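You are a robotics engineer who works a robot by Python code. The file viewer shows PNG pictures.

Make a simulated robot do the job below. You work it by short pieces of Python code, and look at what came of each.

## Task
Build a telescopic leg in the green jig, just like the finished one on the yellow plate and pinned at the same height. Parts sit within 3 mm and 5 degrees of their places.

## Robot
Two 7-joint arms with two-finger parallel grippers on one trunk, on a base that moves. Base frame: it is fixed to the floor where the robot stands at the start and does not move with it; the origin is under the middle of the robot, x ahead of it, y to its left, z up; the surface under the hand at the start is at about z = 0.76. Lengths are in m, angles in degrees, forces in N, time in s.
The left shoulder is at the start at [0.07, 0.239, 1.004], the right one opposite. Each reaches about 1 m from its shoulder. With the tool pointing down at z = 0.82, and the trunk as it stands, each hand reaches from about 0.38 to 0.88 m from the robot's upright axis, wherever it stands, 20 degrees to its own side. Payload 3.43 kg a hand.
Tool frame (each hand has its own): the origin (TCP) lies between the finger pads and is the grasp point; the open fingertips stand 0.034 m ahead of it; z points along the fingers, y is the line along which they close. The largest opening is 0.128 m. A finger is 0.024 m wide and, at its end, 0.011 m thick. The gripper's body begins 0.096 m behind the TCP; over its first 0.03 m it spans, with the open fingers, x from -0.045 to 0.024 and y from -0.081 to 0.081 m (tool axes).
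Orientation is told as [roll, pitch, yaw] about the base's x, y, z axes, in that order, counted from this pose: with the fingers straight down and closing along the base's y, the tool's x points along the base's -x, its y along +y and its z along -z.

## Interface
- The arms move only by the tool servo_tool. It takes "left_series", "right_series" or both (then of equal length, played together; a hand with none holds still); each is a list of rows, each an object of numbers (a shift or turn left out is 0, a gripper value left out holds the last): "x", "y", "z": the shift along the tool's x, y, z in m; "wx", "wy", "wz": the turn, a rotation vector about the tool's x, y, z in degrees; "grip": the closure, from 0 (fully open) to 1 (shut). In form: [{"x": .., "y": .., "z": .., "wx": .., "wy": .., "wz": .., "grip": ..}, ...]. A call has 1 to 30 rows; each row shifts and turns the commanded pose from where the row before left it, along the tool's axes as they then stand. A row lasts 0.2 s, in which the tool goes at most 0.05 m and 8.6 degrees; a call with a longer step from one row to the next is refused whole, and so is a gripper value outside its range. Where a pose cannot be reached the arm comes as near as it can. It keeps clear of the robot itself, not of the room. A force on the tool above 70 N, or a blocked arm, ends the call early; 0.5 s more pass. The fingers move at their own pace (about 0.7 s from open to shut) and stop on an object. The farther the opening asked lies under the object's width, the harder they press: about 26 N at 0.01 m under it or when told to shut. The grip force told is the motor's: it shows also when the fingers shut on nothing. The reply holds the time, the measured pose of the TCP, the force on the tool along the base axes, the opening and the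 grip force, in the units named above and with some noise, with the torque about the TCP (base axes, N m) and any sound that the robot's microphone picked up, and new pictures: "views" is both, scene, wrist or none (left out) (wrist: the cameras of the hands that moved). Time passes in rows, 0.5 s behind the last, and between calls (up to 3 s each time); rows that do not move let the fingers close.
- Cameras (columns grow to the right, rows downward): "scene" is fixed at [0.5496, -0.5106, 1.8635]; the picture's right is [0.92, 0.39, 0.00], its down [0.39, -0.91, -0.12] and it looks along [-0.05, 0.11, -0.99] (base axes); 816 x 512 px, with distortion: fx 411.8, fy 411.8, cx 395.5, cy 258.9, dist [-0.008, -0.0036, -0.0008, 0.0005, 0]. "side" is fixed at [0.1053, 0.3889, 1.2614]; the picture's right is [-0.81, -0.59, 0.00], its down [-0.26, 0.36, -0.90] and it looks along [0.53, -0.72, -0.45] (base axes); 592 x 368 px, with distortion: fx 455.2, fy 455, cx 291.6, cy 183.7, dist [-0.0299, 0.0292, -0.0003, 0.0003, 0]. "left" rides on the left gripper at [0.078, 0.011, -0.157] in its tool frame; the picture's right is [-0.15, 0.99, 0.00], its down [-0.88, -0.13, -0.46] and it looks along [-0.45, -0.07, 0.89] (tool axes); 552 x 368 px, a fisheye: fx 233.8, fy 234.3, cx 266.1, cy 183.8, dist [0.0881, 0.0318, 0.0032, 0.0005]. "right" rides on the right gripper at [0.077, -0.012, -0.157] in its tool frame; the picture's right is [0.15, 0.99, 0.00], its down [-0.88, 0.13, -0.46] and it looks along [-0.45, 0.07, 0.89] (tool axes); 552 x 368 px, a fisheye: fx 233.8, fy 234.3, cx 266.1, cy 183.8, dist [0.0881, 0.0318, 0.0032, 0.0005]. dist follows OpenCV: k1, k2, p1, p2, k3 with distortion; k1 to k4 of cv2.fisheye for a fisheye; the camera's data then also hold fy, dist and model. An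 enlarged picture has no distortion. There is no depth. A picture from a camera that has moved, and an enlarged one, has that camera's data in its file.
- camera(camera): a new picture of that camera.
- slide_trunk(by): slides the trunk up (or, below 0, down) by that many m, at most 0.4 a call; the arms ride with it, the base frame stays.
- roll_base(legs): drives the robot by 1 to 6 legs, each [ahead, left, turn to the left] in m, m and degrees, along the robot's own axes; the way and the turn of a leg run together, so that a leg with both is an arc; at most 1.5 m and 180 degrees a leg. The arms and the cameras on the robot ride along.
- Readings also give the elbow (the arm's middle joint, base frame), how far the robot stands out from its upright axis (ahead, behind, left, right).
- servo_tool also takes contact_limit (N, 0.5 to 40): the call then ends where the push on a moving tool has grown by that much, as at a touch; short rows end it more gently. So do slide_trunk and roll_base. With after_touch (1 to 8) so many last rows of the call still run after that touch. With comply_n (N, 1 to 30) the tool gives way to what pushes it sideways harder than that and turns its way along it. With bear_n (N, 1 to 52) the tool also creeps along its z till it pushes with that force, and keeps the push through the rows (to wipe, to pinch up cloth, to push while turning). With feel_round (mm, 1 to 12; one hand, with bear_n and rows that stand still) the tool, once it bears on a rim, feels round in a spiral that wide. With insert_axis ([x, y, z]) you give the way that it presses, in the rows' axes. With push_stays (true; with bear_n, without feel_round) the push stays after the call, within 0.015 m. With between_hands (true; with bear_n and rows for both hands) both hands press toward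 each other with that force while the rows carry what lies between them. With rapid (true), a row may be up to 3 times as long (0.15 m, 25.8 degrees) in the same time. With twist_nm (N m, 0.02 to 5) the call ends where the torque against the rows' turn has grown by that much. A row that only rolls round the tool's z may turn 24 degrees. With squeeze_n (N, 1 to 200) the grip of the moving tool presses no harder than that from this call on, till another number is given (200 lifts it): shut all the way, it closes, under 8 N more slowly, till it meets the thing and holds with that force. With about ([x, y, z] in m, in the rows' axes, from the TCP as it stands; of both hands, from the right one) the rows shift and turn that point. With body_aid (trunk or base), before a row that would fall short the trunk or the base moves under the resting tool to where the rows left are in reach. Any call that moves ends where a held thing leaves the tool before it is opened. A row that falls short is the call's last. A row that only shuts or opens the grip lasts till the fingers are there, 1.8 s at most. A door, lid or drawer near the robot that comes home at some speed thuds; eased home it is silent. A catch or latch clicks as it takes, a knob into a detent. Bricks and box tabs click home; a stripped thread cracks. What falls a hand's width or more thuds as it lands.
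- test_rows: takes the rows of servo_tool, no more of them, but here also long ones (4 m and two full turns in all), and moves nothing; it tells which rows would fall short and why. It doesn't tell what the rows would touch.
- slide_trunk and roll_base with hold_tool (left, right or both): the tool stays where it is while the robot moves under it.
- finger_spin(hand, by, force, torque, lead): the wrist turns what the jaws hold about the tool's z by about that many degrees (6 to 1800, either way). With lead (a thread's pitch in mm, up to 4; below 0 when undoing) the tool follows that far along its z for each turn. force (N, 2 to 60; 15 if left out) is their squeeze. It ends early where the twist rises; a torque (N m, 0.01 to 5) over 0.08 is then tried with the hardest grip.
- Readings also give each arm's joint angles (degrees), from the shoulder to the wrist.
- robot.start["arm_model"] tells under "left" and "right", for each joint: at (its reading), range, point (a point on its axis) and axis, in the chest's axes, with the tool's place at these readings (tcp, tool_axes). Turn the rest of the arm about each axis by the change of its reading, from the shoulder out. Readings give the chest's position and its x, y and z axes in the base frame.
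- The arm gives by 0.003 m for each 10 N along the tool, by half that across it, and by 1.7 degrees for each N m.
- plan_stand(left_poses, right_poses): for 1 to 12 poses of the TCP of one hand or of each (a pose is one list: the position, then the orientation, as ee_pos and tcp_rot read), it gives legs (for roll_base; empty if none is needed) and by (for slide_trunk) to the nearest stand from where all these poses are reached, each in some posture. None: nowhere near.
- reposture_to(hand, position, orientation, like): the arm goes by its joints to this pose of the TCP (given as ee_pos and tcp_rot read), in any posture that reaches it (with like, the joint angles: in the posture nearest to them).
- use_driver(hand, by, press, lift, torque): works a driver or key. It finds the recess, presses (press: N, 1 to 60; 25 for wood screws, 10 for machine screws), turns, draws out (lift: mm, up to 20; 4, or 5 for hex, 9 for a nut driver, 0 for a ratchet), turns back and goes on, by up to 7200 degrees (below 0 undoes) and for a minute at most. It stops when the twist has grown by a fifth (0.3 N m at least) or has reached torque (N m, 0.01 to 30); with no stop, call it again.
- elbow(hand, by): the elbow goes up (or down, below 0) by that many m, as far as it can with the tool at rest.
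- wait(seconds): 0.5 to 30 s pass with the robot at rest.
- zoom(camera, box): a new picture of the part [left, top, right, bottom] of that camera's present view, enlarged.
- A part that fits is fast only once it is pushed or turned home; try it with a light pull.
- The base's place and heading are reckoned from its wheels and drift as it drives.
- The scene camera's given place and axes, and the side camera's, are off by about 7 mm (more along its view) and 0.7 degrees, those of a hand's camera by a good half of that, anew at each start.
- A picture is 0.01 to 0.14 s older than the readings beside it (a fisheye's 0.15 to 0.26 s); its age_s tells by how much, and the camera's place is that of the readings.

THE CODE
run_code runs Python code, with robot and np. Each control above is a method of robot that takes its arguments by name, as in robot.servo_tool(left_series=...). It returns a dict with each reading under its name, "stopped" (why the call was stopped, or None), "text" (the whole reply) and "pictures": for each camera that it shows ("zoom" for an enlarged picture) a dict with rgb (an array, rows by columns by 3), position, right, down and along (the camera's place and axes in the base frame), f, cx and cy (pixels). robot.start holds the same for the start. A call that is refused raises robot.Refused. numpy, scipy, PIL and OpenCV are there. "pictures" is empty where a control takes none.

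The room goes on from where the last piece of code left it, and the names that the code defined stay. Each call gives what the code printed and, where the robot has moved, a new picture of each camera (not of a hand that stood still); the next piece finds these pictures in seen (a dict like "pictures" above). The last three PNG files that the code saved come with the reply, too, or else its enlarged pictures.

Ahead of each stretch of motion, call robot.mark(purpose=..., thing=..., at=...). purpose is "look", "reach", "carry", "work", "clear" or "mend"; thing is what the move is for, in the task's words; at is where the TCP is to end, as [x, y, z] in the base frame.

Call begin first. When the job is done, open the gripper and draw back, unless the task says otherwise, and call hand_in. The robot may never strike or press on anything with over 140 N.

Request:
begin()

```text
The code runs in /workdir/runs/start0.
time_s: 0.0
left_ee_pos: [0.6297, -0.1059, 1.0932]
left_tcp_rot: [0.1, 0.2, 0.0]
left_contact_force: [-0.3, -0.9, 1.0]
left_torque: [0.03, 0.02, 0.01]
left_opening: 0.1279
left_grip_force: 0.0
left_joint angles: [113.8, -8.4, -73.0, 46.8, 99.2, -115.2, 60.8]
left_elbow: [0.4515, 0.1442, 1.1814]
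right_ee_pos: [0.3755, -0.4991, 1.0513]
right_tcp_rot: [0.0, 0.1, 0.1]
right_contact_force: [-0.7, 0.6, -0.4]
right_torque: [-0.01, -0.01, 0.04]
right_opening: 0.1279
right_grip_force: 0.1
right_joint angles: [12.2, 123.2, 6.5, 112.1, 127.5, -94.4, 21.9]
right_elbow: [0.0521, -0.5969, 1.2431]
trunk travel left (down, up): [-0.484, 0.456]
robot x, y, heading: [-0.0026, -0.0016, 0.1]
stands out: [0.685, 0.299, 0.305, 0.684]
chest position: [0.0038, -0.0028, 1.0047]
chest axes: [[1.0, 0.0, -0.0032], [0.0, 1.0, 0.0023], [0.0032, -0.0023, 1.0]]
at 0 s; pictures: scene, right, left, side
```

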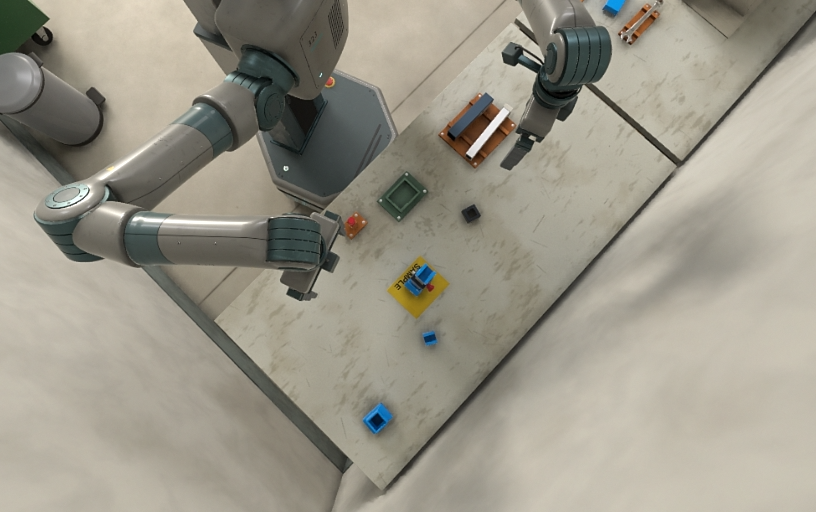

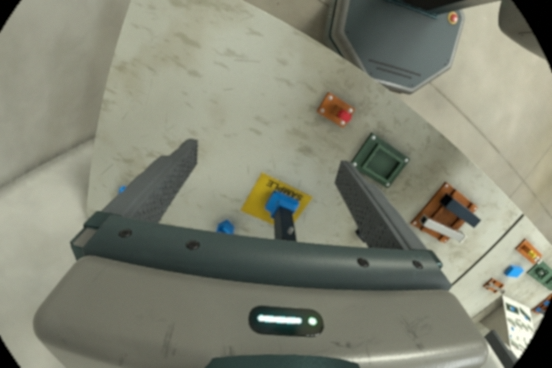

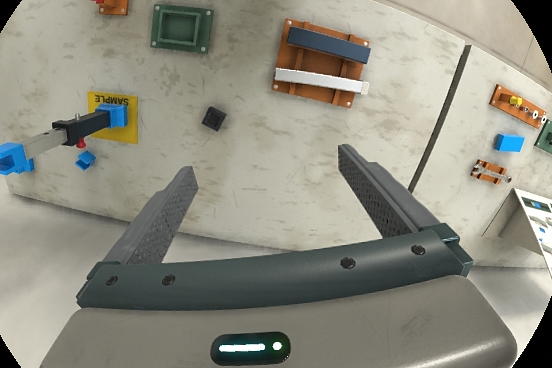

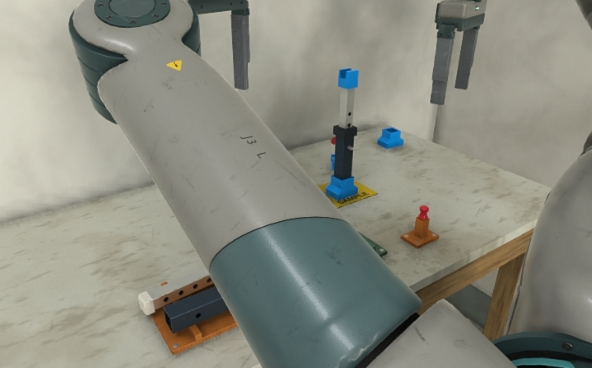

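```python
import json
from PIL import Image
print(robot.start.keys())
for k,v in robot.start['pictures'].items():
    print(k,{a:b for a,b in v.items() if a!='rgb'})
print(robot.start['arm_model'])
z1=robot.zoom(camera='side',box=[290,55,420,215])
z2=robot.zoom(camera='scene',box=[330,150,500,260])
z3=robot.zoom(camera='scene',box=[420,80,540,180])
print(z1['text'])
print({a:b for a,b in z1['pictures']['zoom'].items() if a!='rgb'},z1['pictures']['zoom']['rgb'].shape)
```

```text
dict_keys(['stopped', 'text', 'time_s', 'left_ee_pos', 'left_tcp_rot', 'left_contact_force', 'left_torque', 'left_opening', 'left_grip_force', 'left_joint angles', 'left_elbow', 'right_ee_pos', 'right_tcp_rot', 'right_contact_force', 'right_torque', 'right_opening', 'right_grip_force', 'right_joint angles', 'right_elbow', 'trunk travel left (down, up)', 'robot x, y, heading', 'stands out', 'chest position', 'chest axes', 'pictures', 'arm_model'])
scene {'position': array([ 0.5496, -0.5106,  1.8635]), 'right': array([0.9195, 0.3931, 0.    ]), 'down': array([ 0.3904, -0.9133, -0.1163]), 'along': array([-0.0457,  0.107 , -0.9932]), 'f': 411.8, 'cx': 395.5, 'cy': 258.9, 'fy': 411.8, 'dist': array([-0.008 , -0.0036, -0.0008,  0.0005,  0.    ]), 'model': 'radial', 'age_s': 0.107}
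right {'position': array([ 0.2986, -0.5096,  1.2068]), 'right': array([-0.1447,  0.9894,  0.0019]), 'down': array([0.8813, 0.1281, 0.4548]), 'along': array([ 0.4499,  0.0675, -0.8905]), 'f': 233.8, 'cx': 266.1, 'cy': 183.8, 'fy': 234.3, 'dist': array([0.0881, 0.0318, 0.0032, 0.0005]), 'model': 'fisheye', 'age_s': 0.216}
left {'position': array([ 0.552 , -0.0936,  1.2495]), 'right': array([ 1.441e-01,  9.896e-01, -1.000e-04]), 'down': array([ 0.8812, -0.1282,  0.4549]), 'along': array([ 0.4502, -0.0656, -0.8905]), 'f': 233.8, 'cx': 266.1, 'cy': 183.8, 'fy': 234.3, 'dist': array([0.0881, 0.0318, 0.0032, 0.0005]), 'model': 'fisheye', 'age_s': 0.172}
side {'position': array([0.1053, 0.3889, 1.2614]), 'right': array([-0.8056, -0.5925,  0.    ]), 'down': array([-0.2638,  0.3586, -0.8955]), 'along': array([ 0.5306, -0.7213, -0.4451]), 'f': 455.2, 'cx': 291.6, 'cy': 183.7, 'fy': 455.0, 'dist': array([-0.0299,  0.0292, -0.0003,  0.0003,  0.    ]), 'model': 'radial', 'age_s': 0.102}
{'left': {'at': [113.8, -8.41, -72.97, 46.76, 99.2, -115.2, 60.83], 'range': [[-66.0, 170.0], [-23.0, 147.0], [-147.0, 147.0], [2.0, 144.0], [-164.0, 164.0], [-115.0, 115.0], [-172.0, 172.0]], 'point': [[0.0668, 0.1656, 0.0002], [0.0668, 0.2418, 0.0], [0.183, 0.2231, 0.0517], [0.4459, 0.1487, 0.1793], [0.5203, 0.0814, 0.2306], [0.6208, -0.099, 0.3292], [0.6211, -0.0992, 0.2742]], 'axis': [[0.0, -1.0, 0.0023], [-0.4064, 0.0021, 0.9137], [-0.9038, 0.1454, -0.4024], [0.3494, -0.2918, -0.8904], [-0.4393, 0.7883, -0.4308], [-0.8728, -0.488, -0.003], [-0.0053, 0.0033, 1.0]], 'slides': [False, False, False, False, False, False, False], 'tcp': [0.6221, -0.0998, 0.0932], 'tool_axes': [[-1.0, -0.0006, -0.0052], [-0.0006, 1.0, -0.0033], [0.0053, -0.0033, -1.0]]}, 'right': {'at': [12.18, 123.16, 6.46, 112.08, 127.5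, -94.4, 21.93], 'range': [[-66.0, 170.0], [-23.0, 147.0], [-147.0, 147.0], [2.0, 144.0], [-164.0, 164.0], [-115.0, 115.0], [-172.0, 172.0]], 'point': [[0.0668, -0.1609, 0.001], [0.0668, -0.2371, 0.0011], [0.0517, -0.3445, 0.07], [0.0476, -0.5932, 0.2408], [0.1554, -0.5776, 0.2694], [0.367, -0.4925, 0.2879], [0.3674, -0.4927, 0.2329]], 'axis': [[0.0, -1.0, 0.0023], [-0.9768, -0.0005, -0.2141], [-0.1171, -0.8359, 0.5362], [-0.288, 0.5453, 0.7872], [0.9248, 0.3719, 0.0807], [0.3727, -0.9279, 0.0058], [0.0058, -0.0039, -1.0]], 'slides': [False, False, False, False, False, False, False], 'tcp': [0.3684, -0.4934, 0.0519], 'tool_axes': [[-1.0, 0.0008, -0.0058], [0.0008, 1.0, -0.0039], [0.0058, -0.0039, -1.0]]}}
2.32 times; it has an f, cx and cy of its own
{'position': array([0.1053, 0.3889, 1.2614]), 'right': array([-0.8056, -0.5925,  0.    ]), 'down': array([-0.2638,  0.3586, -0.8955]), 'along': array([ 0.5306, -0.7213, -0.4451]), 'f': 1057.8, 'cx': 148.1, 'cy': 300.2, 'age_s': 0.102} (373, 592, 3)
at 0 s; pictures: 002_zoom.png, 003_zoom.png, 004_zoom.png
```

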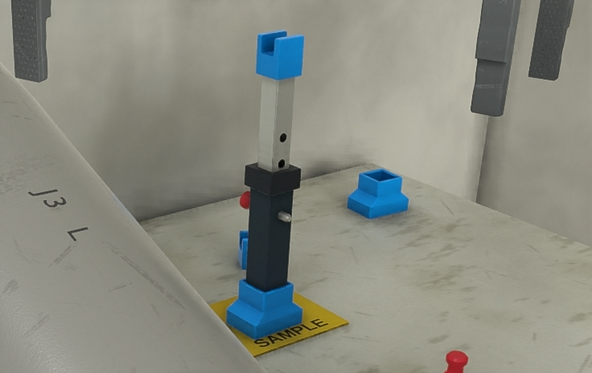

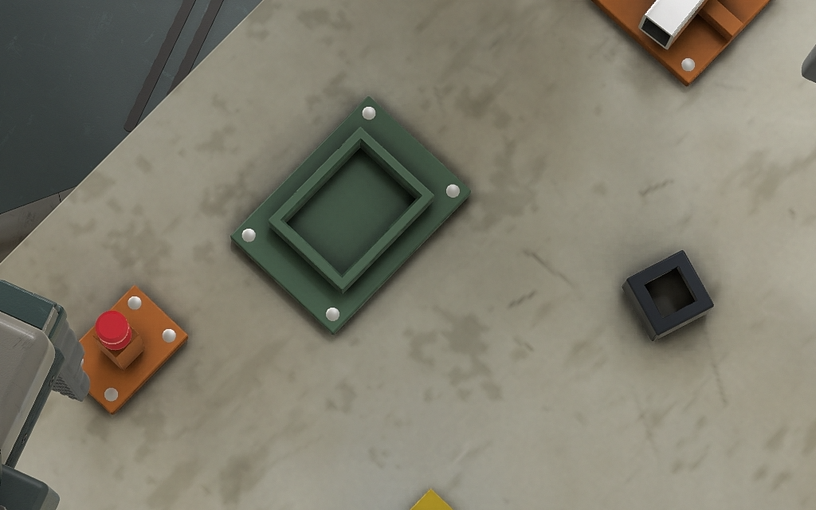

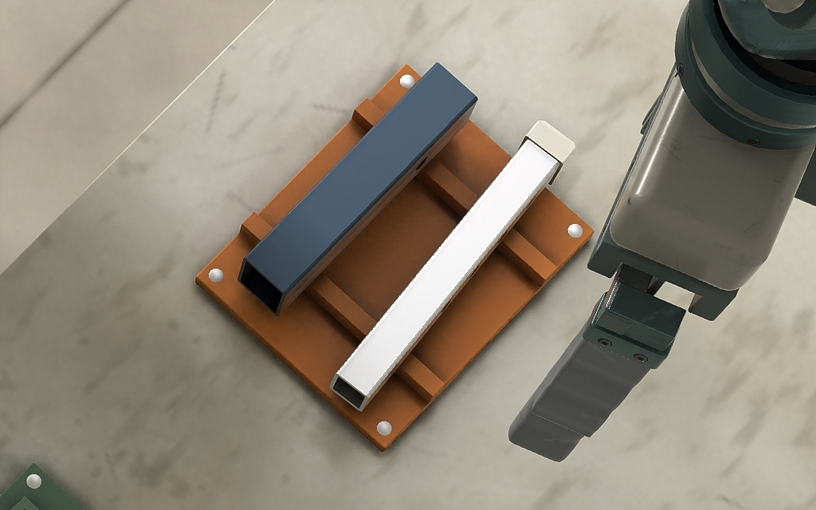

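```python
Z={}
def zoom(name,cam,box):
    r=robot.zoom(camera=cam,box=box); Z[name]=r['pictures']['zoom']; 
    print(name,r['text'],Z[name]['rgb'].shape); return Z[name]
Z['side_sample']=z1['pictures']['zoom'];Z['sc_jig']=z2['pictures']['zoom'];Z['sc_rack']=z3['pictures']['zoom']
zoom('sc_sample','scene',[370,245,480,355])
zoom('sc_foot','scene',[340,380,420,450])
zoom('side_rack','side',[130,270,250,360])
```

```text
sc_sample 4.63 times; it has an f, cx and cy of its own (510, 816, 3)
sc_foot 7.24 times; it has an f, cx and cy of its own (510, 816, 3)
side_rack 4.10 times; it has an f, cx and cy of its own (373, 592, 3)
at 0 s; pictures: 005_zoom.png, 006_zoom.png, 007_zoom.png
```

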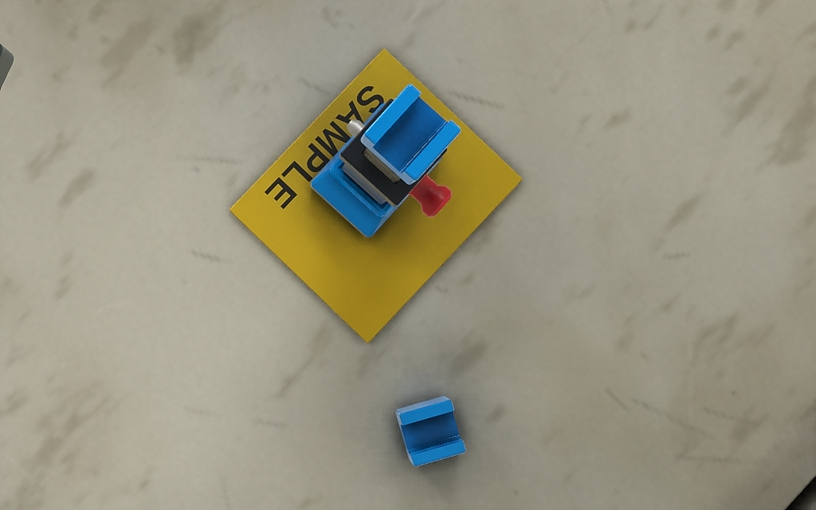

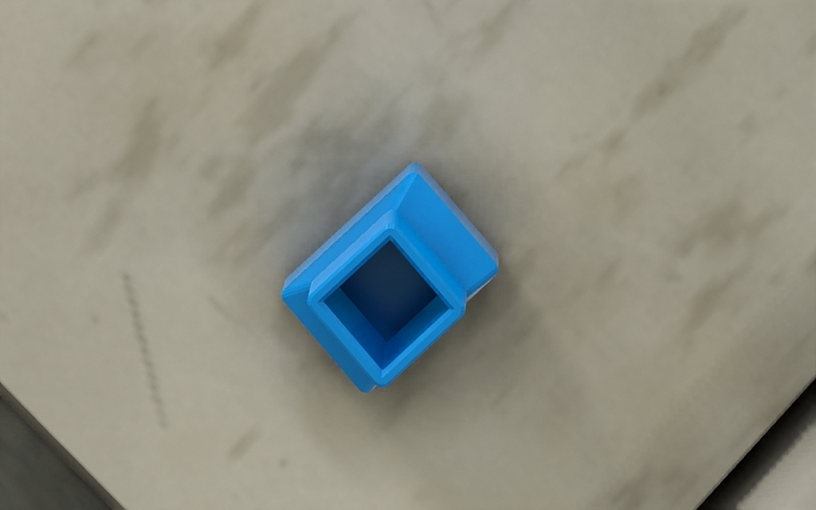

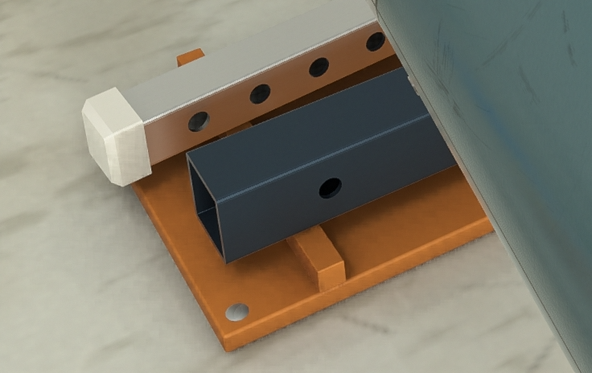

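```python
zoom('side_s_top','side',[300,62,396,122])
zoom('side_s_mid','side',[297,108,393,168])
zoom('side_s_bot','side',[297,155,393,215])
```

```text
side_s_top 6.15 times; it has an f, cx and cy of its own (373, 592, 3)
side_s_mid 6.15 times; it has an f, cx and cy of its own (373, 592, 3)
side_s_bot 6.16 times; it has an f, cx and cy of its own (373, 592, 3)
at 0 s; pictures: 008_zoom.png, 009_zoom.png, 010_zoom.png
```

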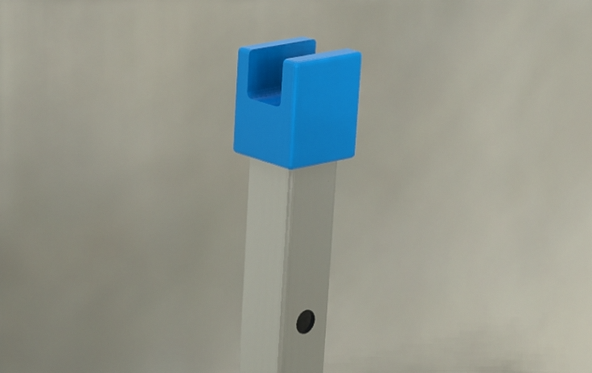

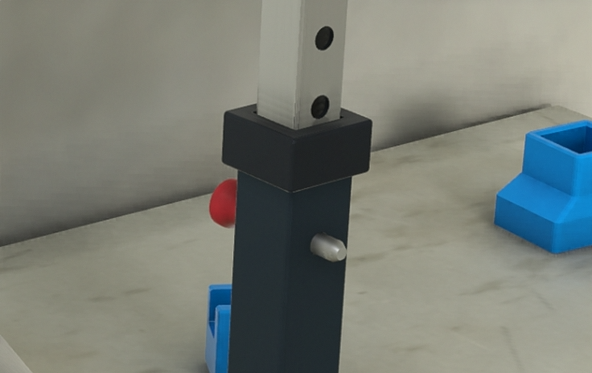

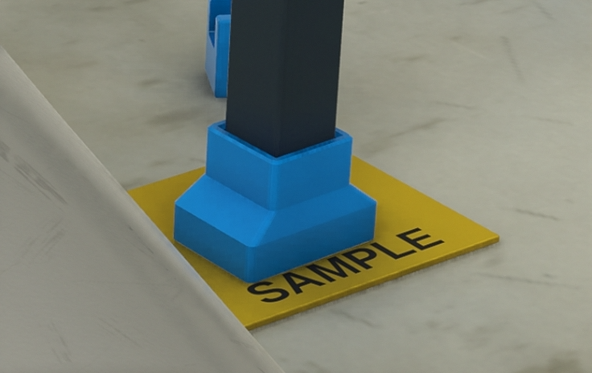

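```python
zoom('l_sample','left',[0,85,150,185])
zoom('l_rack','left',[260,10,390,115])
zoom('l_collar','left',[135,0,255,140])
```

```text
l_sample 2.06 times; it has an f, cx and cy of its own (552, 552, 3)
l_rack 3.46 times; it has an f, cx and cy of its own (552, 552, 3)
l_collar 2.93 times; it has an f, cx and cy of its own (552, 552, 3)
at 0 s; pictures: 011_zoom.png, 012_zoom.png, 013_zoom.png
```

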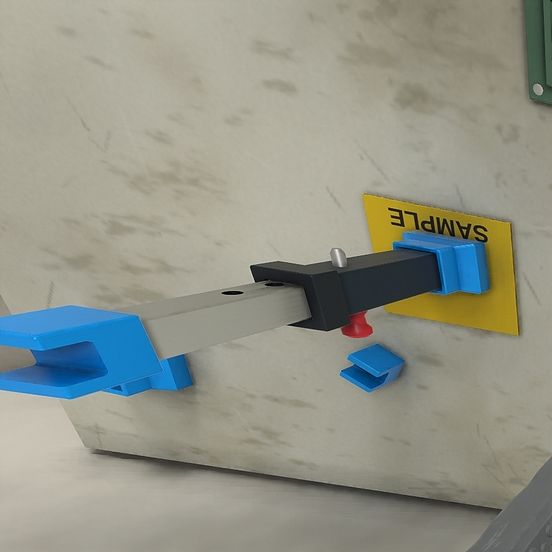

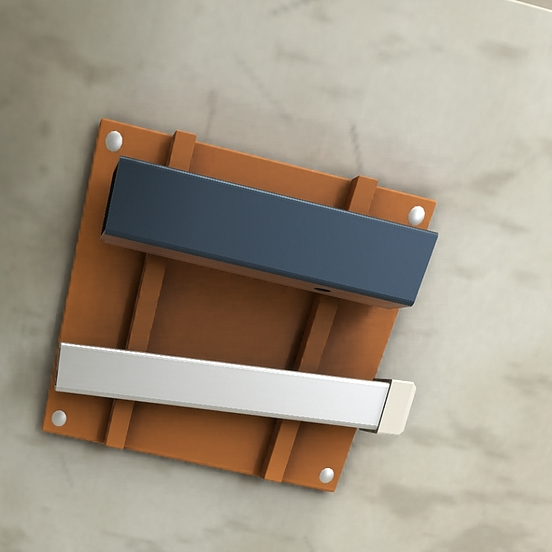

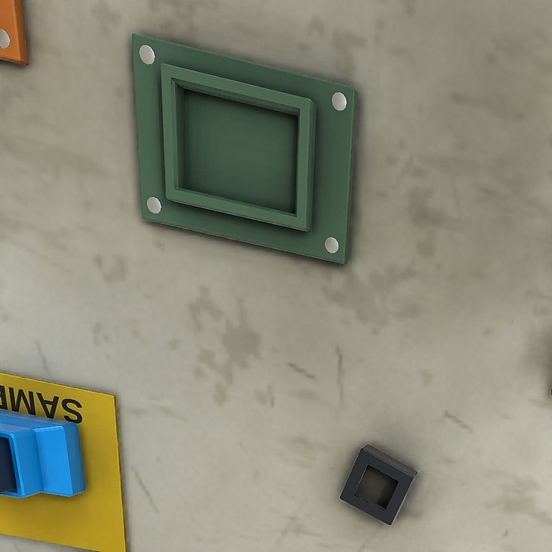

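```python
zoom('side_pin','side',[355,195,451,260])
zoom('l_next','left',[460,70,552,270])
zoom('r_next','right',[470,230,552,350])
```

```text
side_pin 5.71 times; it has an f, cx and cy of its own (373, 592, 3)
l_next 0.87 times; it has an f, cx and cy of its own (552, 552, 3)
r_next 1.24 times; it has an f, cx and cy of its own (552, 552, 3)
at 0 s; pictures: 014_zoom.png, 015_zoom.png, 016_zoom.png
```

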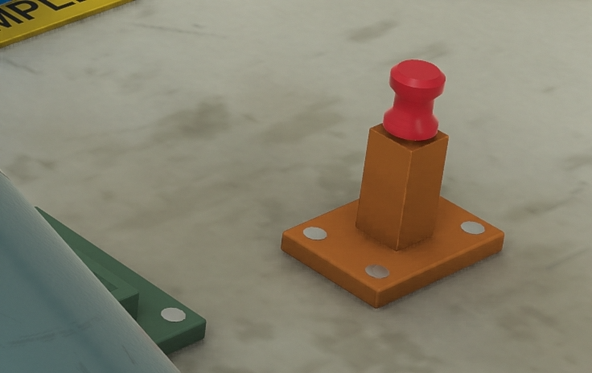

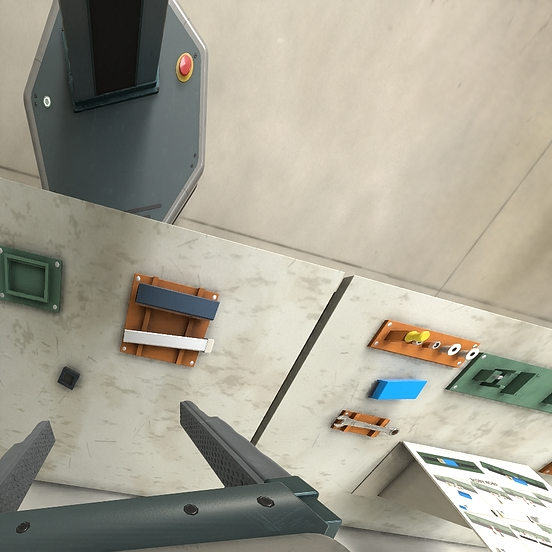

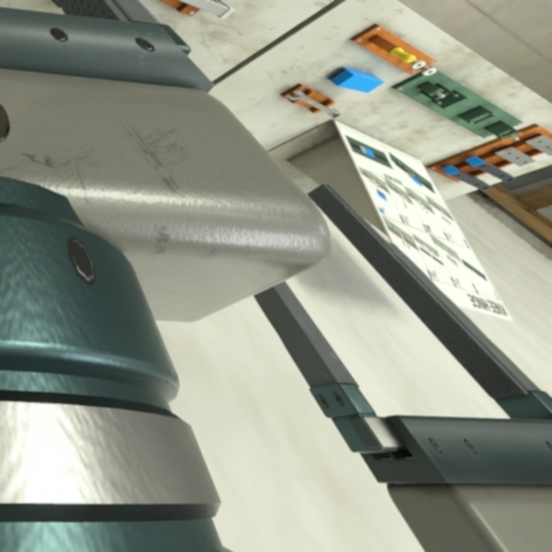

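```python
zoom('r_jig','right',[310,85,420,195])
zoom('r_sample','right',[205,160,320,250])
zoom('r_rack','right',[400,170,490,255])
```

```text
r_jig 4.09 times; it has an f, cx and cy of its own (552, 552, 3)
r_sample 4.64 times; it has an f, cx and cy of its own (552, 552, 3)
r_rack 3.83 times; it has an f, cx and cy of its own (552, 552, 3)
at 0 s; pictures: 017_zoom.png, 018_zoom.png, 019_zoom.png
```

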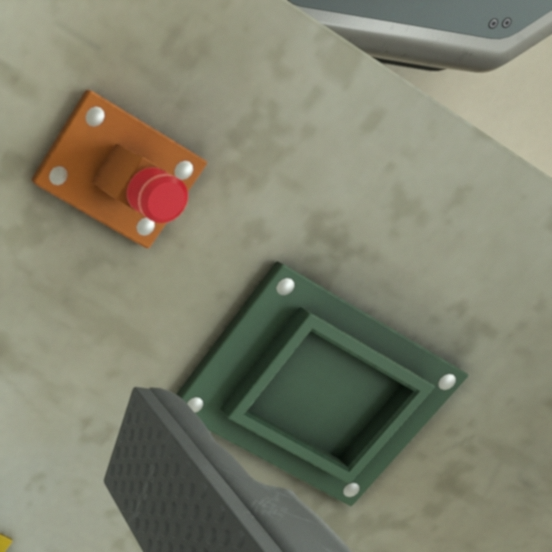

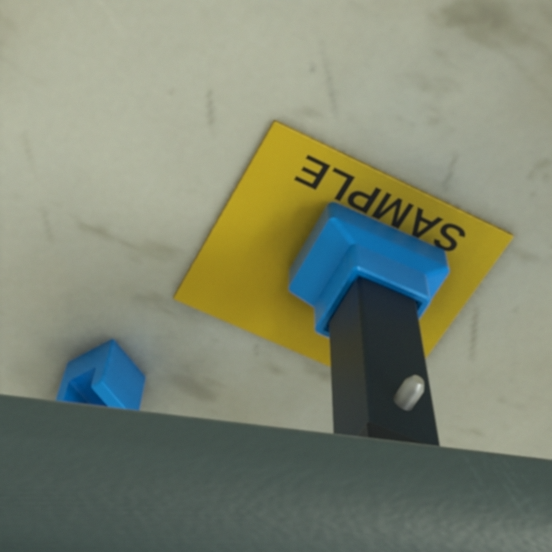

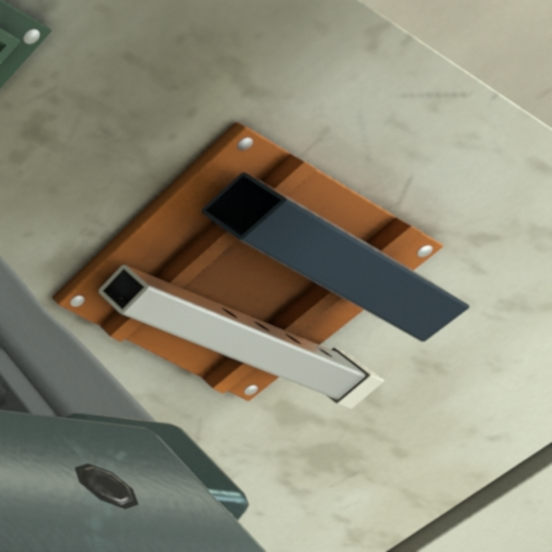

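```python
import cv2
from scipy.spatial.transform import Rotation as Rot
from scipy.optimize import least_squares
np.set_printoptions(precision=4,suppress=True,linewidth=150)
def camR(p): 
    M=np.array([p['right'],p['down'],p['along']]).T
    U,S,Vt=np.linalg.svd(M); return U@Vt
def ray(p,uv):
    d=np.array([(uv[0]-p['cx'])/p['f'],(uv[1]-p['cy'])/p.get('fy',p['f']),1.0])
    d=camR(p)@d; return d/np.linalg.norm(d)
def onz(p,uv,z):
    d=ray(p,uv);o=np.array(p['position']); return o+d*(z-o[2])/d[2]
def proj(p,X):
    X=np.atleast_2d(X); c=(X-p['position'])@camR(p)
    return np.c_[p['cx']+p['f']*c[:,0]/c[:,2],p['cy']+p.get('fy',p['f'])*c[:,1]/c[:,2]]
def tri(obs):
    A=np.zeros((3,3));b=np.zeros(3)
    for p,uv in obs:
        d=ray(p,uv);M=np.eye(3)-np.outer(d,d);A+=M;b+=M@p['position']
    X=np.linalg.solve(A,b)
    return X,[np.linalg.norm(np.cross(X-p['position'],ray(p,uv))) for p,uv in obs]
obs={
'J1':[('sc_jig',(368.7,113)),('l_collar',(339,101.5)),('r_jig',(447,382))],
'J2':[('sc_jig',(452.7,190.5)),('l_collar',(331.5,245)),('r_jig',(351,489.5))],
'J3':[('sc_jig',(332.7,314)),('l_collar',(153.5,204.5)),('r_jig',(194.5,404.5))],
'J4':[('sc_jig',(248.7,235.3)),('l_collar',(146.5,54.5)),('r_jig',(285.5,286)),('side_pin',(173,314.5))],
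'P1':[('sc_jig',(134.7,302.7)),('r_jig',(183.7,170)),('side_pin',(377,271))],
'P2':[('sc_jig',(168.7,335.7)),('r_jig',(145.5,226.5)),('side_pin',(315,233))],
'P3':[('sc_jig',(111,394.5)),('r_jig',(58,175.5))],
'P4':[('r_jig',(95,116.5)),('side_pin',(472.7,228))],
'R1':[('sc_rack',(407,81)),('l_rack',(416.5,215)),('r_rack',(425.5,251.5)),('side_rack',(237,312))],
'R2':[('sc_rack',(575,230.7)),('l_rack',(326.7,475)),('r_rack',(251,389.7))],
'R3':[('sc_rack',(384.3,428)),('l_rack',(58.7,418)),('r_rack',(77.3,301))],
'R4':[('sc_rack',(216,275.3)),('l_rack',(113.5,140.5)),('r_rack',(245.5,144))],
'Y1':[('sc_sample',(385,48)),('l_sample',(511,222.5)),('r_sample',(513.5,235)),('side_s_bot',(245,323.5))],
'Y2':[('sc_sample',(521.5,180)),('l_sample',(518.5,335.5))],
'Y3':[('sc_sample',(367.5,342.5)),('r_sample',(174,298))],
'Y4':[('sc_sample',(230.5,209.5)),('l_sample',(362.5,194)),('r_sample',(275,121)),('side_s_bot',(499,236))],
}
for k,o in obs.items():
    X,e=tri([(Z[n],uv) for n,uv in o]); print(k,X,np.array(e)*1000)
for n in ['l_collar','l_rack','r_jig','sc_jig']:
    print(n,{a:b for a,b in Z[n].items() if a!='rgb'})
```

```text
J1 [ 0.4274 -0.1769  0.7703] [12.7575  7.3488  8.3765]
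J2 [ 0.4912 -0.1996  0.769 ] [12.1334  7.4337  8.0843]
J3 [ 0.4564 -0.2957  0.7714] [11.4644  6.4914  8.6318]
J4 [ 0.3914 -0.2741  0.7737] [13.9073  5.3595  7.6591  5.3266]
P1 [ 0.3466 -0.3347  0.773 ] [12.133   7.5864  5.7602]
P2 [ 0.3727 -0.3445  0.773 ] [11.7873  7.2748  5.6707]
P3 [ 0.3571 -0.378   0.721 ] [3.5946 3.5946]
P4 [ 0.3268 -0.3857  0.7735] [0.5805 0.5805]
R1 [0.5219 0.1111 0.7708] [17.4979  4.7168  7.9483  6.9988]
R2 [0.6436 0.0798 0.7566] [11.4088  9.592   6.1697]
R3 [ 0.589  -0.0709  0.7637] [12.076   8.7461  6.7851]
R4 [ 0.4713 -0.0295  0.7664] [13.8458  9.0236  7.3314]
Y1 [ 0.5466 -0.3665  0.7688] [12.6157  3.4847  8.536   7.2853]
Y2 [ 0.6534 -0.3992  0.7793] [3.16 3.16]
Y3 [ 0.6135 -0.5211  0.7415] [3.4169 3.4169]
Y4 [ 0.5039 -0.4862  0.7686] [10.0109  5.6392  7.9847  4.1784]
l_collar {'position': array([ 0.552 , -0.0936,  1.2495]), 'right': array([ 0.1441,  0.9896, -0.0001]), 'down': array([ 0.8812, -0.1282,  0.4549]), 'along': array([ 0.4502, -0.0656, -0.8905]), 'f': 686.0, 'cx': 535.8, 'cy': 681.2, 'age_s': 0.172}
l_rack {'position': array([ 0.552 , -0.0936,  1.2495]), 'right': array([ 0.1441,  0.9896, -0.0001]), 'down': array([ 0.8812, -0.1282,  0.4549]), 'along': array([ 0.4502, -0.0656, -0.8905]), 'f': 807.8, 'cx': 23.8, 'cy': 766.8, 'age_s': 0.172}
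r_jig {'position': array([ 0.2986, -0.5096,  1.2068]), 'right': array([-0.1447,  0.9894,  0.0019]), 'down': array([0.8813, 0.1281, 0.4548]), 'along': array([ 0.4499,  0.0675, -0.8905]), 'f': 955.8, 'cx': -181.4, 'cy': 485.2, 'age_s': 0.216}
sc_jig {'position': array([ 0.5496, -0.5106,  1.8635]), 'right': array([0.9195, 0.3931, 0.    ]), 'down': array([ 0.3904, -0.9133, -0.1163]), 'along': array([-0.0457,  0.107 , -0.9932]), 'f': 1909.7, 'cx': 317.5, 'cy': 504.9, 'age_s': 0.107}
at 0 s; pictures: none, as the robot has not moved
```

```python
def camof(n):
    return {'sc':'scene','side':'side','l':'left','r':'right'}[n.split('_')[0]]
CAMS=['scene','side','left','right']
SIG={'scene':[.005,.005,.012,.5,.5,.5],'side':[.005,.005,.012,.5,.5,.5],'left':[.0025,.0025,.004,.3,.3,.3],'right':[.0025,.0025,.004,.3,.3,.3]}
ERR={c:np.zeros(6) for c in CAMS}
def corr(n,E=None):
    p=dict(Z[n]);e=(E or ERR)[camof(n)]
    R=camR(p);p['position']=np.array(p['position'])+R@e[:3]
    R2=R@Rot.from_rotvec(np.radians(e[3:])).as_matrix()
    p['right'],p['down'],p['along']=R2.T
    return p
def BA(obs,groups,extra=None,verbose=True,pxs=0.7):
    keys=list(obs)
    X0=np.array([tri([(corr(n),uv) for n,uv in obs[k]])[0] for k in keys])
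    def unpack(v):
        return {c:v[6*i:6*i+6] for i,c in enumerate(CAMS)},dict(zip(keys,v[24:].reshape(-1,3)))
    names=set(n for k in keys for n,_ in obs[k])
    def res(v):
        E,X=unpack(v);r=[]
        C={n:corr(n,E) for n in names}
        for k in keys:
            for n,uv in obs[k]: r+=list((proj(C[n],X[k])[0]-uv)/pxs)
        for c in CAMS: r+=list(E[c]/SIG[c])
        for g in groups:
            zs=np.array([X[k][2] for k in g]); r+=list((zs-zs.mean())/0.0002)
        if extra: r+=list(extra(E,X))
        return np.array(r)
    v0=np.r_[np.concatenate([ERR[c] for c in CAMS]),X0.ravel()]
    s=least_squares(res,v0,loss='soft_l1',f_scale=2,x_scale='jac')
    E,X=unpack(s.x)
    if verbose:
        for c in CAMS: print(c,E[c][:3]*1000,E[c][3:])
        for k in keys: print(k,X[k],[ (n,np.round(proj(corr(n,E),X[k])[0]-uv,1).tolist()) for n,uv in obs[k]])
    return E,X
groups=[['J1','J2','J3','J4'],['P1','P2','P3','P4'],['R1','R2','R3','R4'],['Y1','Y2','Y3','Y4']]
E,X=BA(obs,groups)
ERR.update(E)
for a,b in [('J1','J2'),('J2','J3'),('J3','J4'),('J4','J1'),('Y1','Y2'),('Y2','Y3'),('Y3','Y4'),('Y4','Y1'),('R1','R2'),('R2','R3'),('R3','R4'),('R4','R1'),('P1','P2'),('P4','P1')]:
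    d=X[b]-X[a];print(a,b,np.linalg.norm(d)*1000,np.degrees(np.arctan2(d[1],d[0])))
```

```text
scene [-8.6701  7.5668  5.0529] [-0.0834 -0.1762 -1.072 ]
side [-5.754  -1.0514 -0.6676] [-0.426   0.0878 -0.4234]
left [ 0.984  -2.867   2.3037] [0.0337 0.015  0.2351]
right [-0.1043  2.5824 -3.0798] [-0.2474 -0.4397 -0.2318]
J1 [ 0.424  -0.1816  0.7671] [('sc_jig', [0.2, 0.1]), ('l_collar', [-0.2, -0.1]), ('r_jig', [0.2, -0.0])]
J2 [ 0.4879 -0.2043  0.7671] [('sc_jig', [0.0, 0.3]), ('l_collar', [-0.1, -0.1]), ('r_jig', [0.3, 0.2])]
J3 [ 0.4538 -0.3004  0.7672] [('sc_jig', [-0.3, 0.1]), ('l_collar', [0.2, 0.3]), ('r_jig', [0.2, -0.1])]
J4 [ 0.3899 -0.2776  0.7672] [('sc_jig', [-0.1, -0.1]), ('l_collar', [0.2, 0.1]), ('r_jig', [-0.1, 0.4]), ('side_pin', [0.3, 0.1])]
P1 [ 0.3462 -0.3416  0.7675] [('sc_jig', [-0.1, 0.2]), ('r_jig', [0.1, 0.1]), ('side_pin', [0.0, 0.1])]
P2 [ 0.3725 -0.351   0.7674] [('sc_jig', [0.3, -0.0]), ('r_jig', [0.0, -0.2]), ('side_pin', [0.1, -0.2])]
P3 [ 0.3565 -0.3962  0.7675] [('sc_jig', [0.1, 0.2]), ('r_jig', [0.1, -0.1])]
P4 [ 0.3301 -0.3868  0.7675] [('r_jig', [-0.0, -0.2]), ('side_pin', [-0.1, -0.0])]
R1 [0.5186 0.11   0.7661] [('sc_rack', [0.2, -0.1]), ('l_rack', [0.1, 0.0]), ('r_rack', [0.2, -0.3]), ('side_rack', [0.1, -0.3])]
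R2 [0.6355 0.0683 0.7661] [('sc_rack', [0.2, -0.2]), ('l_rack', [-0.4, -0.4]), ('r_rack', [0.0, 0.5])]
R3 [ 0.5841 -0.0769  0.7662] [('sc_rack', [0.0, 0.1]), ('l_rack', [0.4, -0.1]), ('r_rack', [-0.4, -0.2])]
R4 [ 0.467  -0.0354  0.7662] [('sc_rack', [-0.2, -0.1]), ('l_rack', [0.4, 0.2]), ('r_rack', [-0.4, -0.4])]
Y1 [ 0.5465 -0.3702  0.762 ] [('sc_sample', [-2.3, 0.3]), ('l_sample', [-2.2, -0.1]), ('r_sample', [-0.5, 0.0]), ('side_s_bot', [-4.5, 2.5])]
Y2 [ 0.6502 -0.407   0.7617] [('sc_sample', [0.4, -0.2]), ('l_sample', [-0.7, -0.2])]
Y3 [ 0.6069 -0.5277  0.7617] [('sc_sample', [0.3, -0.3]), ('r_sample', [-0.3, -0.2])]
Y4 [ 0.5045 -0.491   0.7615] [('sc_sample', [0.0, -0.3]), ('l_sample', [0.7, 0.1]), ('r_sample', [0.4, 0.7]), ('side_s_bot', [1.4, -1.4])]
J1 J2 67.83507357340211 -19.58994153705907
J2 J3 101.95679035595695 -109.57835602348808
J3 J4 67.81060986723351 160.39114667110408
J4 J1 101.93441146433602 70.43539893474731
Y1 Y2 110.01939611852842 -19.546060294491987
Y2 Y3 128.2942006867658 -109.71784240572399
Y3 Y4 108.77989395097907 160.2552521888904
Y4 Y1 127.9203287472837 70.83707969423762
R1 R2 124.12948538931485 -19.65239703862082
R2 R3 154.04099206243 -109.49323148432508
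R3 R4 124.18397284273122 160.459117968661
R4 R1 154.28260217313638 70.4863701188572
P1 P2 27.984896000102218 -19.571436887408918
P4 P1 47.9583940881648 70.4693873944354
at 0 s; pictures: none, as the robot has not moved
```

```python
obs['Y1']=obs['Y1'][:3]
E,X=BA(obs,groups,verbose=False);ERR.update(E)
JC=np.mean([X[k] for k in groups[0]],0);print(JC)
TY=-19.57
U=np.array([np.cos(np.radians(TY)),np.sin(np.radians(TY)),0]);V=np.array([-U[1],U[0],0]);W=np.array([0,0,1.])
O=np.array([JC[0],JC[1],0])
def T(P): return (np.array(P)-O)@np.array([U,V,W]).T
def B(u,v,z): return O+u*U+v*V+z*W
def t3(name,*o):
    P,e=tri([(corr(n),uv) for n,uv in o]);print(name,P,'T',np.round(T(P)*1000,1),np.round(np.array(e)*1000,1));return P
def oz(name,n,uv,z):
    P=onz(corr(n),uv,z);print(name,P,'T',np.round(T(P)*1000,1));return P
print('plate c',T(np.mean([X[k] for k in groups[3]],0)))
t3('pin tip',('side_s_mid',(341,251)),('r_sample',(416,383)),('l_sample',(336,251)))
t3('hole top',('side_s_mid',(324,38)),('l_sample',(232.5,292.5)))
t3('hole 2',('side_s_mid',(320,106.5)),('l_sample',(274,284)))
t3('collar top near',('side_s_mid',(294,137)),('l_sample',(312,274)))
t3('collar bot near',('side_s_mid',(291,191)),('l_sample',(342,270)))
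t3('collar top right',('side_s_mid',(372,120)),('l_sample',(250,266)),('sc_sample',(340,152)))
t3('head bot near',('side_s_top',(292,169)),('l_sample',(139,316)))
t3('head top right',('side_s_top',(361,52)),('sc_sample',(360,138)))
t3('head top left',('side_s_top',(238,48)),('sc_sample',(461,127)))
t3('foot socket top near',('side_s_bot',(276,163)),('l_sample',(447,249)),('r_sample',(433,297)))
t3('foot socket top right',('side_s_bot',(352,137)),('l_sample',(392,243)),('r_sample',(359,268)))
t3('foot base top near',('side_s_bot',(253,249)),('l_sample',(476,246)),('r_sample',(449,269)))
t3('foot base bot near',('side_s_bot',(252,283)),('l_sample',(485,244)),('r_sample',(445,250)))
print('jig')
t3('in1',('sc_jig',(361,139)),('l_collar',(300,109)),('r_jig',(418,391)))
t3('in2',('sc_jig',(421,194.5)),('l_collar',(296,215)),('r_jig',(348,471)))
t3('in3',('sc_jig',(342,277)),('l_collar',(177,189)),('r_jig',(245,415)))
t3('in4',('sc_jig',(281.5,221)),('l_collar',(175,79)),('r_jig',(311,330)))
t3('out1',('sc_jig',(361,127)),('l_collar',(309,101)),('r_jig',(434,388)))
t3('out3',('sc_jig',(342,290)),('l_collar',(165,197)),('r_jig',(229,417)))
print('outer tube top face')
t3('o1',('sc_rack',(438,62)),('l_rack',(438,233)),('r_rack',(469.5,307)),('side_rack',(216,202)))
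t3('o2',('sc_rack',(478,98)),('l_rack',(412,305)),('r_rack',(423,341.5)),('side_rack',(186,153)))
t3('o3',('sc_rack',(283,291)),('l_rack',(105,234)),('r_rack',(240,239)))
t3('o4',('sc_rack',(244,258)),('l_rack',(121,156)),('r_rack',(285,198)))
t3('o1b',('side_rack',(226,264)),('l_rack',(430,232)))
t3('o3b',('sc_rack',(279,315)),('r_rack',(202,211)))
t3('o4b',('sc_rack',(239,281)),('r_rack',(244,173)))
t3('ohole',('sc_rack',(422.5,163)),('l_rack',(322.5,289.7)))
print('inner')
t3('i4',('sc_rack',(336,374)),('l_rack',(60,343)),('r_rack',(147,286)))
t3('i3',('sc_rack',(366,396)),('l_rack',(55,391)),('r_rack',(121,314)))
t3('i4b',('sc_rack',(331,388)),('r_rack',(125,265)))
t3('i3b',('sc_rack',(361,412)),('r_rack',(99,291)))
t3('h1',('side_rack',(198.5,122)),('r_rack',(326,352.5)))
t3('h2',('side_rack',(260,94)),('r_rack',(295,339.5)))
t3('h3',('side_rack',(319,67.5)),('r_rack',(263,326)))
t3('h4',('side_rack',(376,41.5)),('r_rack',(230,312.5)))
print('pin');
t3('pintop',('sc_jig',(112.5,327.5)),('r_jig',(163.5,199)),('side_pin',(418,70)))
t3('post near',('sc_jig',(123,366)),('r_jig',(123,199)))
```

```text
[ 0.4392 -0.2402  0.7679]
plate c [ 0.2001 -0.1494  0.7611]
pin tip [ 0.5475 -0.4286  0.8844] T [ 165.2 -141.2  884.4] [0.6 0.3 0.3]
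hole top [ 0.5611 -0.4327  0.9588] T [ 179.3 -140.5  958.8] [0.1 0.1]
hole 2 [ 0.561  -0.4326  0.934 ] T [ 179.2 -140.5  934. ] [0.1 0.1]
collar top near [ 0.5586 -0.4104  0.9294] T [ 169.6 -120.4  929.4] [0.4 0.4]
collar bot near [ 0.5592 -0.4101  0.9091] T [ 169.9 -119.9  909.1] [1.2 1.2]
collar top right [ 0.5483 -0.4471  0.9277] T [ 172.1 -158.4  927.7] [0.3 0.4 0.2]
head bot near [ 0.5626 -0.4192  1.0147] T [ 176.2 -127.3 1014.7] [0.3 0.3]
head top right [ 0.5537 -0.4469  1.0499] T [ 177.1 -156.4 1049.9] [0.5 0.5]
head top left [ 0.5899 -0.4256  1.0503] T [ 204.1 -124.2 1050.3] [0.7 0.7]
foot socket top near [ 0.5592 -0.4096  0.8061] T [ 169.8 -119.4  806.1] [2.4 3.1 1.1]
foot socket top right [ 0.5477 -0.447   0.8085] T [ 171.5 -158.5  808.5] [0.7 1.  0.6]
foot base top near [ 0.561  -0.3995  0.7769] T [ 168.1 -109.3  776.9] [1.  0.7 0.4]
foot base bot near [ 0.5605 -0.3999  0.7622] T [ 167.8 -109.9  762.2] [0.8 1.  0.5]
jig
in1 [ 0.4276 -0.2004  0.7789] T [-24.3  33.6 778.9] [0.2 0.2 0.3]
in2 [ 0.4731 -0.2168  0.7796] T [ 24.1  33.4 779.6] [0.4 0.2 0.6]
in3 [ 0.4514 -0.2792  0.7793] T [ 24.6 -32.6 779.3] [0.5 0.3 0.4]
in4 [ 0.4056 -0.2628  0.7778] T [-24.  -32.6 777.8] [0.7 0.7 0.6]
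out1 [ 0.4249 -0.1943  0.7799] T [-28.9  38.5 779.9] [0.3 0.2 0.1]
out3 [ 0.4541 -0.2866  0.7797] T [ 29.6 -38.8 779.7] [0.3 0.1 0.3]
outer tube top face
o1 [0.53   0.1034 0.8076] T [-29.5 354.1 807.6] [0.3 0.3 0.3 0.3]
o2 [0.5571 0.0937 0.8075] T [ -0.7 354.1 807.5] [0.2 0.2 0.3 0.1]
o3 [ 0.5068 -0.0467  0.8069] T [ -1.1 204.9 806.9] [1.6 1.1 0.6]
o4 [ 0.4798 -0.0372  0.806 ] T [-29.7 204.9 806. ] [0.2 0.1 0.1]
o1b [0.5263 0.1079 0.7852] T [-34.6 357.2 785.2] [2. 2.]
o3b [ 0.5076 -0.0458  0.7776] T [ -0.7 206.1 777.6] [0.2 0.2]
o4b [ 0.4804 -0.0377  0.7791] T [-29.  204.6 779.1] [0.3 0.3]
ohole [0.5445 0.056  0.7937] T [  0.  314.4 793.7] [0.1 0.1]
inner
i4 [ 0.5485 -0.0727  0.7991] T [ 46.9 194.5 799.1] [0.1 0.1 0.1]
i3 [ 0.5685 -0.0779  0.8   ] T [ 67.5 196.2 800. ] [1.1 0.7 0.5]
i4b [ 0.5488 -0.0717  0.7785] T [ 46.9 195.5 778.5] [0.5 0.5]
i3b [ 0.5688 -0.0775  0.7784] T [ 67.6 196.7 778.4] [0.3 0.3]
h1 [0.5845 0.0683 0.7896] T [ 33.6 339.3 789.6] [0.2 0.2]
h2 [0.578  0.0441 0.7897] T [ 35.5 314.4 789.7] [0.2 0.2]
h3 [0.5716 0.0199 0.7894] T [ 37.6 289.5 789.4] [0.1 0.1]
h4 [ 0.5653 -0.0045  0.7892] T [ 39.9 264.3 789.2] [0. 0.]
pin
pintop [ 0.3519 -0.3687  0.8304] T [ -39.3 -150.3  830.4] [0.7 0.7 0.3]
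post near [ 0.3595 -0.3784  0.8014] T [ -28.8 -156.8  801.4] [3.9 3.9]
at 0 s; pictures: none, as the robot has not moved
```

```python
zoom('l_f1','left',[160,150,220,210]);zoom('l_f2','left',[320,130,380,190])
zoom('r_f1','right',[160,125,220,185]);zoom('r_f2','right',[318,145,378,205])
def save(name,*ims):
    h=max(i.shape[0] for i in ims)
    Image.fromarray(np.hstack([np.pad(i,((0,h-i.shape[0]),(0,0),(0,0))) for i in ims]).astype(np.uint8)).save(name+'.png')
R0=np.diag([-1.,1,-1])
def rpy2R(r): return Rot.from_euler('xyz',r,degrees=True).as_matrix()@R0
def R2rpy(R): return Rot.from_matrix(R@R0.T).as_euler('xyz',degrees=True)
S=robot.start
def pose(r,h): return np.array(r[h+'_ee_pos']),rpy2R(r[h+'_tcp_rot'])
def draw(n,segs,col=(255,0,0),im=None,sc=1,p=None):
    p=p or corr(n)
    if im is None:
        im=Z[n]['rgb'].copy()
        if sc!=1: im=cv2.resize(im,None,fx=sc,fy=sc,interpolation=cv2.INTER_CUBIC)
    im=np.ascontiguousarray(im)
    for a,b in segs:
        q=(proj(p,[a,b])+0.5)*sc-0.5
        if np.abs(q).max()>1e5: continue
        cv2.line(im,tuple(np.round(q[0]*16).astype(int).tolist()),tuple(np.round(q[1]*16).astype(int).tolist()),col,1,cv2.LINE_AA,4)
    return im
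def fingersegs(P,R,op):
    s=[]
    for sg in (-1,1):
        c=[P+R@np.array([x,sg*op/2,z]) for x,z in [(-.012,0),(-.012,.034),(.012,.034),(.012,0)]]
        s+=[(c[0],c[1]),(c[1],c[2]),(c[2],c[3]),(c[2],c[2]+R@np.array([0,sg*.011,0]))]
    return s
for h in ['left','right']:
    P,R=pose(S,h)
    save('f'+h,*[draw(h[0]+'_f%d'%i,fingersegs(P,R,.1279)) for i in (1,2)])
    p=Z[h[0]+'_f1'];print(R.T@(p['position']-P),R.T@camR(p))
```

```text
l_f1 8.41 times; it has an f, cx and cy of its own (552, 552, 3)
l_f2 8.14 times; it has an f, cx and cy of its own (552, 552, 3)
r_f1 8.25 times; it has an f, cx and cy of its own (552, 552, 3)
r_f2 8.28 times; it has an f, cx and cy of its own (552, 552, 3)
[ 0.0782  0.0126 -0.156 ] [[-0.1441 -0.8796 -0.4533]
 [ 0.9896 -0.1274 -0.0672]
 [ 0.0013 -0.4582  0.8888]]
[ 0.0772 -0.0104 -0.1554] [[ 0.143  -0.8807 -0.4515]
 [ 0.9897  0.1265  0.0667]
 [-0.0016 -0.4564  0.8898]]
at 0 s; pictures: fleft.png, fright.png
```

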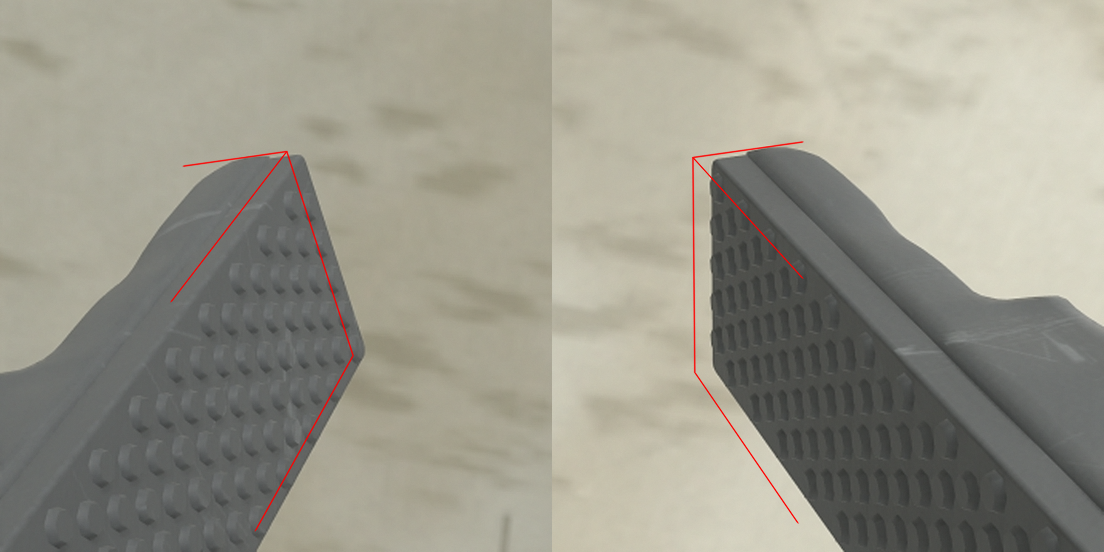

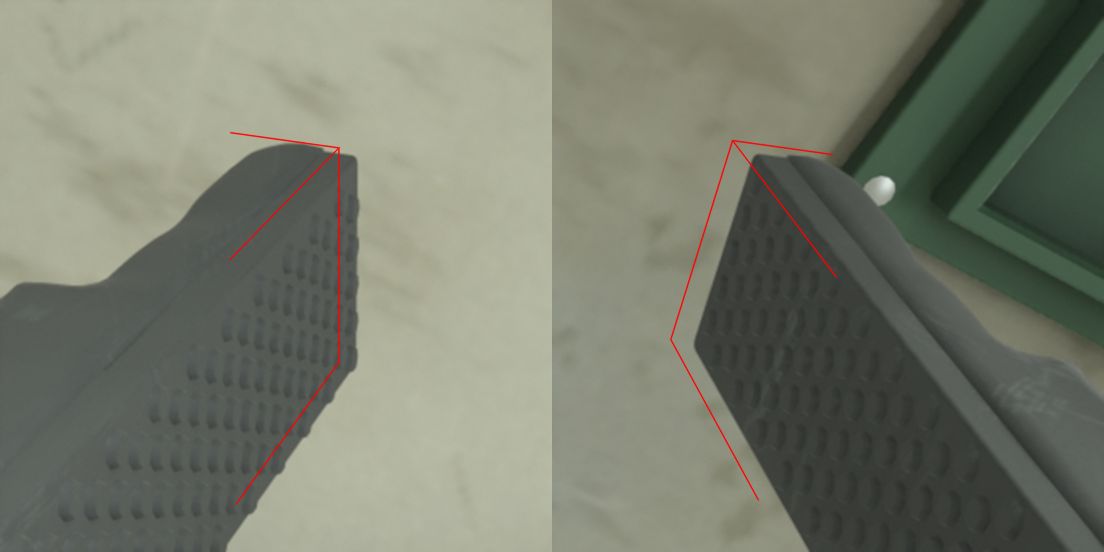

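```python
r=robot.camera(camera='left');print(r.keys());print(r['text'])
for i in range(4):
    r=robot.camera(camera='left');print(r['pictures']['left']['position'],r['pictures']['left']['along'],r.get('left_ee_pos'),r.get('left_tcp_rot'))
zoom('side_rf','side',[405,55,501,115]);zoom('side_lf','side',[195,45,291,105]);zoom('sc_rf','scene',[250,235,386,320])
P,R=pose(S,'right');save('a',draw('side_rf',fingersegs(P,R,.1279),sc=2))
save('c',draw('sc_rf',fingersegs(P,R,.1279)))
P,R=pose(S,'left');save('b',draw('side_lf',fingersegs(P,R,.1279)),draw('sc_rack',fingersegs(P,R,.1279)))
```

```text
dict_keys(['stopped', 'text', 'taken', 'pictures'])
taken
[ 0.552  -0.0936  1.2495] [ 0.4502 -0.0656 -0.8905] None None
[ 0.552  -0.0936  1.2495] [ 0.4502 -0.0656 -0.8905] None None
[ 0.552  -0.0936  1.2495] [ 0.4502 -0.0656 -0.8905] None None
[ 0.552  -0.0936  1.2495] [ 0.4502 -0.0656 -0.8905] None None
side_rf 6.11 times; it has an f, cx and cy of its own (373, 592, 3)
side_lf 6.14 times; it has an f, cx and cy of its own (373, 592, 3)
sc_rf 5.99 times; it has an f, cx and cy of its own (510, 816, 3)
at 0 s; pictures: a.png, c.png, b.png
```

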